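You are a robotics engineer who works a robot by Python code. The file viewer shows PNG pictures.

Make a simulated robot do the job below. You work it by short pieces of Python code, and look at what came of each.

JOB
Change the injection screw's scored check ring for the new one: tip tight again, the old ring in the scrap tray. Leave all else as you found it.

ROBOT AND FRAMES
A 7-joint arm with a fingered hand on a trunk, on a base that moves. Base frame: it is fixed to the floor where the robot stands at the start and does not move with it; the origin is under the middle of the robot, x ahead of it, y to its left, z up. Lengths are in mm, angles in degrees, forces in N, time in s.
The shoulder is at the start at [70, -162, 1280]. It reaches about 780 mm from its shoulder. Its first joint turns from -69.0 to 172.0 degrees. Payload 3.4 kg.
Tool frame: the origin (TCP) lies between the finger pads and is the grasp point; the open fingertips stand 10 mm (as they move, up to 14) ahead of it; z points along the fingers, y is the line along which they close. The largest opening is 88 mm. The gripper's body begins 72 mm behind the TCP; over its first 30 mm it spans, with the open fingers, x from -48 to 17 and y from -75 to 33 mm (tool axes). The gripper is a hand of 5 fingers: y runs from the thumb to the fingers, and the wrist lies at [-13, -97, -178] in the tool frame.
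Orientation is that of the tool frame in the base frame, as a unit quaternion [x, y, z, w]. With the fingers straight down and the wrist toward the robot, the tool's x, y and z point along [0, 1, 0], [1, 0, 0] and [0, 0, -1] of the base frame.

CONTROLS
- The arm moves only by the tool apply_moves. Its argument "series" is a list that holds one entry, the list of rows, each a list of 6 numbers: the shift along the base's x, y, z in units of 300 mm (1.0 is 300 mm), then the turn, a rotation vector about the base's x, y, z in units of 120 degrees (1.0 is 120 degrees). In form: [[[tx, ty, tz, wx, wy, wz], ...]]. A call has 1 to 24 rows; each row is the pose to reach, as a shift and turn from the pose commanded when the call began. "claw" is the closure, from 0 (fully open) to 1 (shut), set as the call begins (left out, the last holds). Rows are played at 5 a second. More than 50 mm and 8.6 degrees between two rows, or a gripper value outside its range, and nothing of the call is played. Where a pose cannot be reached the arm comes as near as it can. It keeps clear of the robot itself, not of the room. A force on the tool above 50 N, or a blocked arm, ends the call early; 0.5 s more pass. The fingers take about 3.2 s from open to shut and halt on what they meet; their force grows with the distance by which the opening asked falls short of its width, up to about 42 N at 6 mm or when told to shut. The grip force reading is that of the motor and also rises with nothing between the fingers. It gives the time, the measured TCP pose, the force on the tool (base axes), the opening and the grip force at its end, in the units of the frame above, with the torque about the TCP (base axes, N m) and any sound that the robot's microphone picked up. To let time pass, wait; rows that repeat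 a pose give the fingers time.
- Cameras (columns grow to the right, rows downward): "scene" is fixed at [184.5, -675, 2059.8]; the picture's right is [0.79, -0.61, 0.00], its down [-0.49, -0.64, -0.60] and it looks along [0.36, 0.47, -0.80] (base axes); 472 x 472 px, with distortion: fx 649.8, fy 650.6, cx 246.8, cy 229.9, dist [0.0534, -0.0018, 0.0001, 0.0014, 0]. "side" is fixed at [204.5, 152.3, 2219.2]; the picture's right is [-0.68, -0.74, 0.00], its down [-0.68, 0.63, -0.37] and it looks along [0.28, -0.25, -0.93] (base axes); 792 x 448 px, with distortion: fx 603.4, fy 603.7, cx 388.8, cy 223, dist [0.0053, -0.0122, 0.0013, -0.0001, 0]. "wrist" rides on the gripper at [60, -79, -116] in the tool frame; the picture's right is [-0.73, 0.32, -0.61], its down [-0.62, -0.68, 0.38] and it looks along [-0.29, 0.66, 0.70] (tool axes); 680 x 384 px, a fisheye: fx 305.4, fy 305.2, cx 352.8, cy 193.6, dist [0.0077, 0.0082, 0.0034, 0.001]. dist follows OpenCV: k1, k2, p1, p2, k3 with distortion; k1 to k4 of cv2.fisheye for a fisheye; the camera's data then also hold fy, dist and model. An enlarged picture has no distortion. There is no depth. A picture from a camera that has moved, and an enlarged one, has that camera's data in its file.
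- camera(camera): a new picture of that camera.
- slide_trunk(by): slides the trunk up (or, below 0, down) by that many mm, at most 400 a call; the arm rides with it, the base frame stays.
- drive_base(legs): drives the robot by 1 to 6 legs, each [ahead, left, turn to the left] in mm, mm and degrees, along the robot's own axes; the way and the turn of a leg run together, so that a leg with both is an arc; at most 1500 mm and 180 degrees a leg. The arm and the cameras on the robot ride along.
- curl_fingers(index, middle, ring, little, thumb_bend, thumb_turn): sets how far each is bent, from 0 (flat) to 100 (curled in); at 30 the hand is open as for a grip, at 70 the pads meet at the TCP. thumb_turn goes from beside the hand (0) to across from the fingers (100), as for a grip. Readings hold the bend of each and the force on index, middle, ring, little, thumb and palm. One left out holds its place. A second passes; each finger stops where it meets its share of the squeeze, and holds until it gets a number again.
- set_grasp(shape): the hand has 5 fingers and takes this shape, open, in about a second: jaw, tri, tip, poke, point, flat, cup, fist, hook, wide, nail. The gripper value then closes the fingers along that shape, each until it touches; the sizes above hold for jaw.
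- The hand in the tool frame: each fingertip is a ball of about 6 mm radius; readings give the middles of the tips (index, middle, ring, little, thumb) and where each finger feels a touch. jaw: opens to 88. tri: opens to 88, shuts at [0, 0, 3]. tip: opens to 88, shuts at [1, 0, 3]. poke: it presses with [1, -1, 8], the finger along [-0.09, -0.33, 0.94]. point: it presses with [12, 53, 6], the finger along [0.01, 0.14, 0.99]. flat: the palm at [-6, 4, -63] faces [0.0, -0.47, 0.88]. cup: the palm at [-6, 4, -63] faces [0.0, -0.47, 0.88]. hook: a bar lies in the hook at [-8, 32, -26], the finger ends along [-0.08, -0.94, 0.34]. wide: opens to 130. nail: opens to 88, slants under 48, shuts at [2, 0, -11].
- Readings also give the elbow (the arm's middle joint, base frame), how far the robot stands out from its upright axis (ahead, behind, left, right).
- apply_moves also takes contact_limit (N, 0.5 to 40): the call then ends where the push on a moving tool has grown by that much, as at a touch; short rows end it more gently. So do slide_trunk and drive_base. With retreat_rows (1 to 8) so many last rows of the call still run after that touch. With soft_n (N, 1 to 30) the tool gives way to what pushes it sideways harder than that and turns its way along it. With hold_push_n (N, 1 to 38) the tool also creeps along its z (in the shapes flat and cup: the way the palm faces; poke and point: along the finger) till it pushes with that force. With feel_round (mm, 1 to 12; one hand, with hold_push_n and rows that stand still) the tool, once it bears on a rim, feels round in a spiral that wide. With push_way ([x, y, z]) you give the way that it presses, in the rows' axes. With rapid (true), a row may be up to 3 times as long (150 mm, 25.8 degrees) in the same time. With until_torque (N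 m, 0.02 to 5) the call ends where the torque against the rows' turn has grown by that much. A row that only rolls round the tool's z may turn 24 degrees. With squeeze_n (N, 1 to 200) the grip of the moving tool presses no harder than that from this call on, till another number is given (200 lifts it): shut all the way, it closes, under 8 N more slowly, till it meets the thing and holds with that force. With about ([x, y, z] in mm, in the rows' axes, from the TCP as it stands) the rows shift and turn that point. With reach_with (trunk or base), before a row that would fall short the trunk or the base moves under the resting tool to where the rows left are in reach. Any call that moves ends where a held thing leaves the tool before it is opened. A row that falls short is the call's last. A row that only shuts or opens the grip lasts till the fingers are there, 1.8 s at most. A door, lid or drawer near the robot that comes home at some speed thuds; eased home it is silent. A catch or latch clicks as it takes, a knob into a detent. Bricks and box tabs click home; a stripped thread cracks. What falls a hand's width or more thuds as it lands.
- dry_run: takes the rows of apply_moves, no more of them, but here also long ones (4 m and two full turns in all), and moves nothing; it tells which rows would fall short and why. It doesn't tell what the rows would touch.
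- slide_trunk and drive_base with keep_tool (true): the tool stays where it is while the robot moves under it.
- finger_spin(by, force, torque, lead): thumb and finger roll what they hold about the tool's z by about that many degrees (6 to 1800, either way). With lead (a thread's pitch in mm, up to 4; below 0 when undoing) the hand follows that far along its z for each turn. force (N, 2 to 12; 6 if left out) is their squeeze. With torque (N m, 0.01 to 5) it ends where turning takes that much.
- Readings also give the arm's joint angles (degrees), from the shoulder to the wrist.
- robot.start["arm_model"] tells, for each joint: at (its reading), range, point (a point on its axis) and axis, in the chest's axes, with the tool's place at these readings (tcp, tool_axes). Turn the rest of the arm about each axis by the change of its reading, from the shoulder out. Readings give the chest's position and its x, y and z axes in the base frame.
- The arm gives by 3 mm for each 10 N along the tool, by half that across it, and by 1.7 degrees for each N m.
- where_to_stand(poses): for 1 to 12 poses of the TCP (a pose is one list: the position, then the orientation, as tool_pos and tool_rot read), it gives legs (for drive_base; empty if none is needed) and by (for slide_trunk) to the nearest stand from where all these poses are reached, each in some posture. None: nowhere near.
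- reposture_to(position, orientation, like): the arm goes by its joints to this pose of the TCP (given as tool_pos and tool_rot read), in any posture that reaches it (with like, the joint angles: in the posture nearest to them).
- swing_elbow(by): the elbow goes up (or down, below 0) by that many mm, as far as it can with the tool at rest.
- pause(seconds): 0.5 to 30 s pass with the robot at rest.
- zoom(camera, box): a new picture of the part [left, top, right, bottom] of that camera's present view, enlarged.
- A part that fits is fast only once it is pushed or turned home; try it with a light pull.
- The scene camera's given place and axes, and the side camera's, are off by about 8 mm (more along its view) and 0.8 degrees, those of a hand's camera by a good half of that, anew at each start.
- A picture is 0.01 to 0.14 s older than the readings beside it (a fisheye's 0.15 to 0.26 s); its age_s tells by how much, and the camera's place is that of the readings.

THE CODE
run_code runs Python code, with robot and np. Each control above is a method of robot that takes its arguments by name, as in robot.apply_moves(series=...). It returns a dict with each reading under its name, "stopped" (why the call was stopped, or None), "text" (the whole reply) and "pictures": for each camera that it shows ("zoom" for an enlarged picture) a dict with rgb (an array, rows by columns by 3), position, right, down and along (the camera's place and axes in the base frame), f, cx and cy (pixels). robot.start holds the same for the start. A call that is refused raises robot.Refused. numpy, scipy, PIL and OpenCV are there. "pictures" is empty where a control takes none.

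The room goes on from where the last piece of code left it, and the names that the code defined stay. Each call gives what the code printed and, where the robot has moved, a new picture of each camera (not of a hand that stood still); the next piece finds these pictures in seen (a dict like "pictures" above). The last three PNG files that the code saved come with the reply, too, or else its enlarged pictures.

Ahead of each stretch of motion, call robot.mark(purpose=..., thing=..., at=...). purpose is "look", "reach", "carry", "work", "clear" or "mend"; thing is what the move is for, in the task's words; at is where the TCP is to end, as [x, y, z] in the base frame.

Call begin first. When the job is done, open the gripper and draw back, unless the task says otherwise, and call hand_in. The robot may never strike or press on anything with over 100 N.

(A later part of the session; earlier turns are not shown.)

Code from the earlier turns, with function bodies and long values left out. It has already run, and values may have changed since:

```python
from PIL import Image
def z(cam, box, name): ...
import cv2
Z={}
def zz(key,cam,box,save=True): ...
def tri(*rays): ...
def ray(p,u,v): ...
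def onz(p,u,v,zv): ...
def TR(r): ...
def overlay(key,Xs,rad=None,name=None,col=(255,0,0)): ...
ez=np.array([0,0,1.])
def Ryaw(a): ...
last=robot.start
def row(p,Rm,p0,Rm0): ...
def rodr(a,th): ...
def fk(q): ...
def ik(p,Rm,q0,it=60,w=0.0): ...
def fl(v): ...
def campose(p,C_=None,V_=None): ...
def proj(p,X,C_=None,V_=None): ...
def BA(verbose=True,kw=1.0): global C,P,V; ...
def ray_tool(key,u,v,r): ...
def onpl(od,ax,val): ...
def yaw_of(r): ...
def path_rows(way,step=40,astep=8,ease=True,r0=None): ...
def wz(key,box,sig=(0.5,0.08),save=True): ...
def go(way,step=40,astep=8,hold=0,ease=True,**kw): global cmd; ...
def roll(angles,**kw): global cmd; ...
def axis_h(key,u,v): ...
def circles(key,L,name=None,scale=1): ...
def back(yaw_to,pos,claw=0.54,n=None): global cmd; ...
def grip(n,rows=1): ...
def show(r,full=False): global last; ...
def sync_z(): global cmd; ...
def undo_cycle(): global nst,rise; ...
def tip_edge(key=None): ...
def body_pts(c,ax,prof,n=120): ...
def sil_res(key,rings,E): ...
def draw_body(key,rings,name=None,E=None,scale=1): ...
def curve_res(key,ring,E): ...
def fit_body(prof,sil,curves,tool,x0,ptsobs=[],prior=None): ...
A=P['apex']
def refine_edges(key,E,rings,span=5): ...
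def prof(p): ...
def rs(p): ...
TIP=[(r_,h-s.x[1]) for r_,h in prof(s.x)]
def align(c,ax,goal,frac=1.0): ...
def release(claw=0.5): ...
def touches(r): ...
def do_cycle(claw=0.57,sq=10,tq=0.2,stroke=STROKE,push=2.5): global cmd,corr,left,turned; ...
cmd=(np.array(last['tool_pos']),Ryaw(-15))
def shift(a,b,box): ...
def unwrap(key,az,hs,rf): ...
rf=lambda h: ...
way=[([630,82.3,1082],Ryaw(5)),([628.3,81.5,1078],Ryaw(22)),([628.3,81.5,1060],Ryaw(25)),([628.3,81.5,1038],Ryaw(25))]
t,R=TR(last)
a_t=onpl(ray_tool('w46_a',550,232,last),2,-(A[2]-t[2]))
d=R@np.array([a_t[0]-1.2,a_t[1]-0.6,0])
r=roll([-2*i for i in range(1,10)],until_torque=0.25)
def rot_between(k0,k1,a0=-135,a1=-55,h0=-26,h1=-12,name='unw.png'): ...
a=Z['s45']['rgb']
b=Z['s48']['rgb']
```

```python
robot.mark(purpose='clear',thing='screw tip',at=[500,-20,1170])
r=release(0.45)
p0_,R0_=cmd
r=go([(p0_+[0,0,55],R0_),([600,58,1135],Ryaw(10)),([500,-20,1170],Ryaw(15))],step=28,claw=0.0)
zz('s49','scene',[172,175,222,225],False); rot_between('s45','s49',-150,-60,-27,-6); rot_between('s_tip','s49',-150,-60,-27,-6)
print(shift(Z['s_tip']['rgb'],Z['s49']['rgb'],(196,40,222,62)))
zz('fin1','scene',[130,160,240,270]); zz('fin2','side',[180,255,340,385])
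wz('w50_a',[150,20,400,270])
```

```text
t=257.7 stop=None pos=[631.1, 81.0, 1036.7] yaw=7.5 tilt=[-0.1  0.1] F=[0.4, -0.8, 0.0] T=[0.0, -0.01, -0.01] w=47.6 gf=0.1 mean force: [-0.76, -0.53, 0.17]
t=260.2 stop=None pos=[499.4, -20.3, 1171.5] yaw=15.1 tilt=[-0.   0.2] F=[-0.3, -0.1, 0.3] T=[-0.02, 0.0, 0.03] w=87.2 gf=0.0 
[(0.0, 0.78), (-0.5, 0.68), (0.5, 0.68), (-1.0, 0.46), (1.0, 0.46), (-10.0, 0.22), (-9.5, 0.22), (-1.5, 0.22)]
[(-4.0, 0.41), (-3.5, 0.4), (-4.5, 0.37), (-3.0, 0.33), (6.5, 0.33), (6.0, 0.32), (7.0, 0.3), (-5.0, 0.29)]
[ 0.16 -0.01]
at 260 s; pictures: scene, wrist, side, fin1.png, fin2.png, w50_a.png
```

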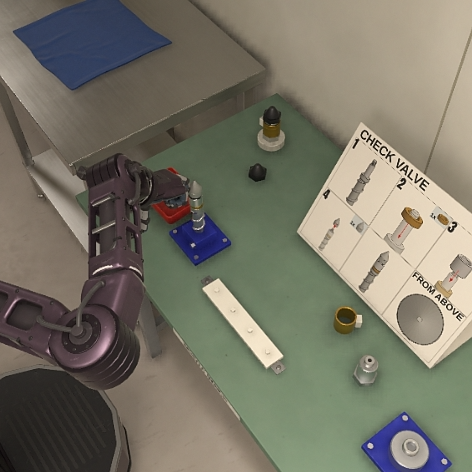

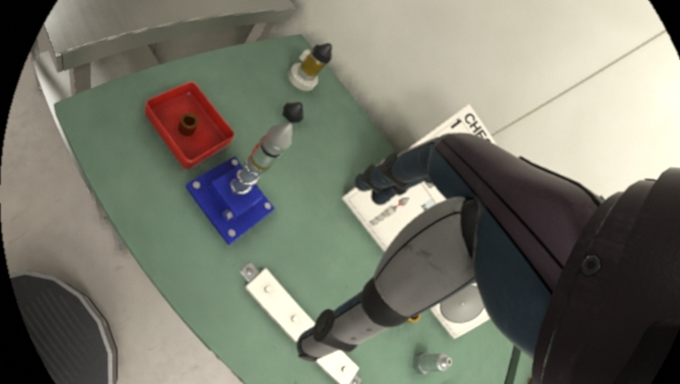

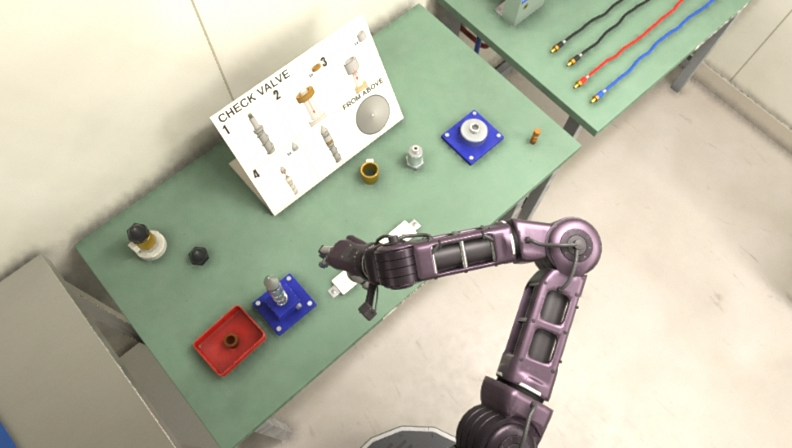

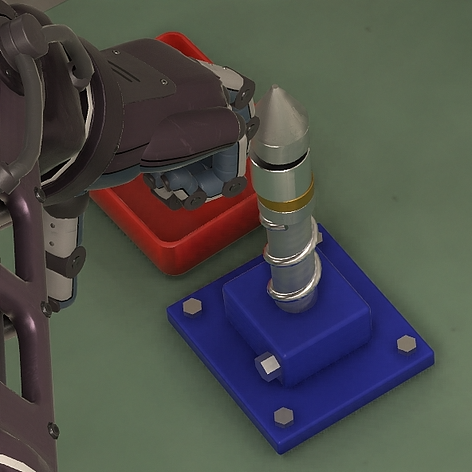

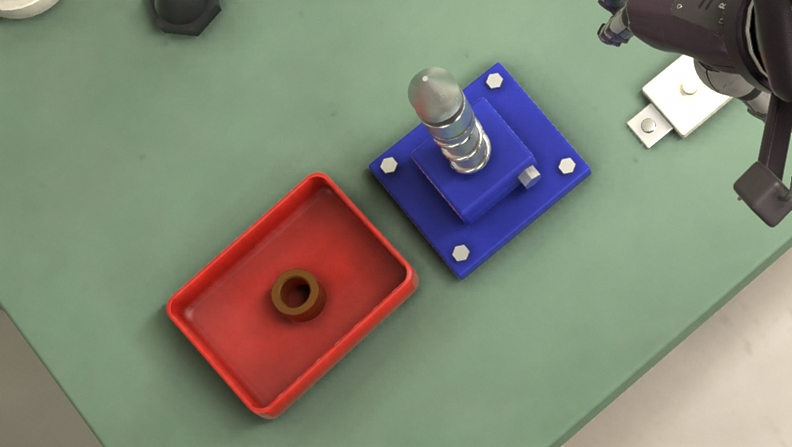

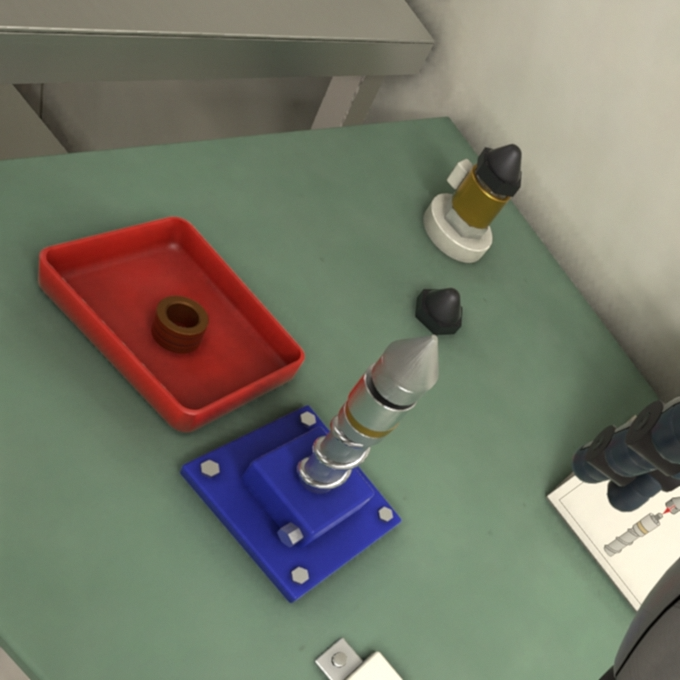

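Request:
hand_in()

```text
Handed in.
```

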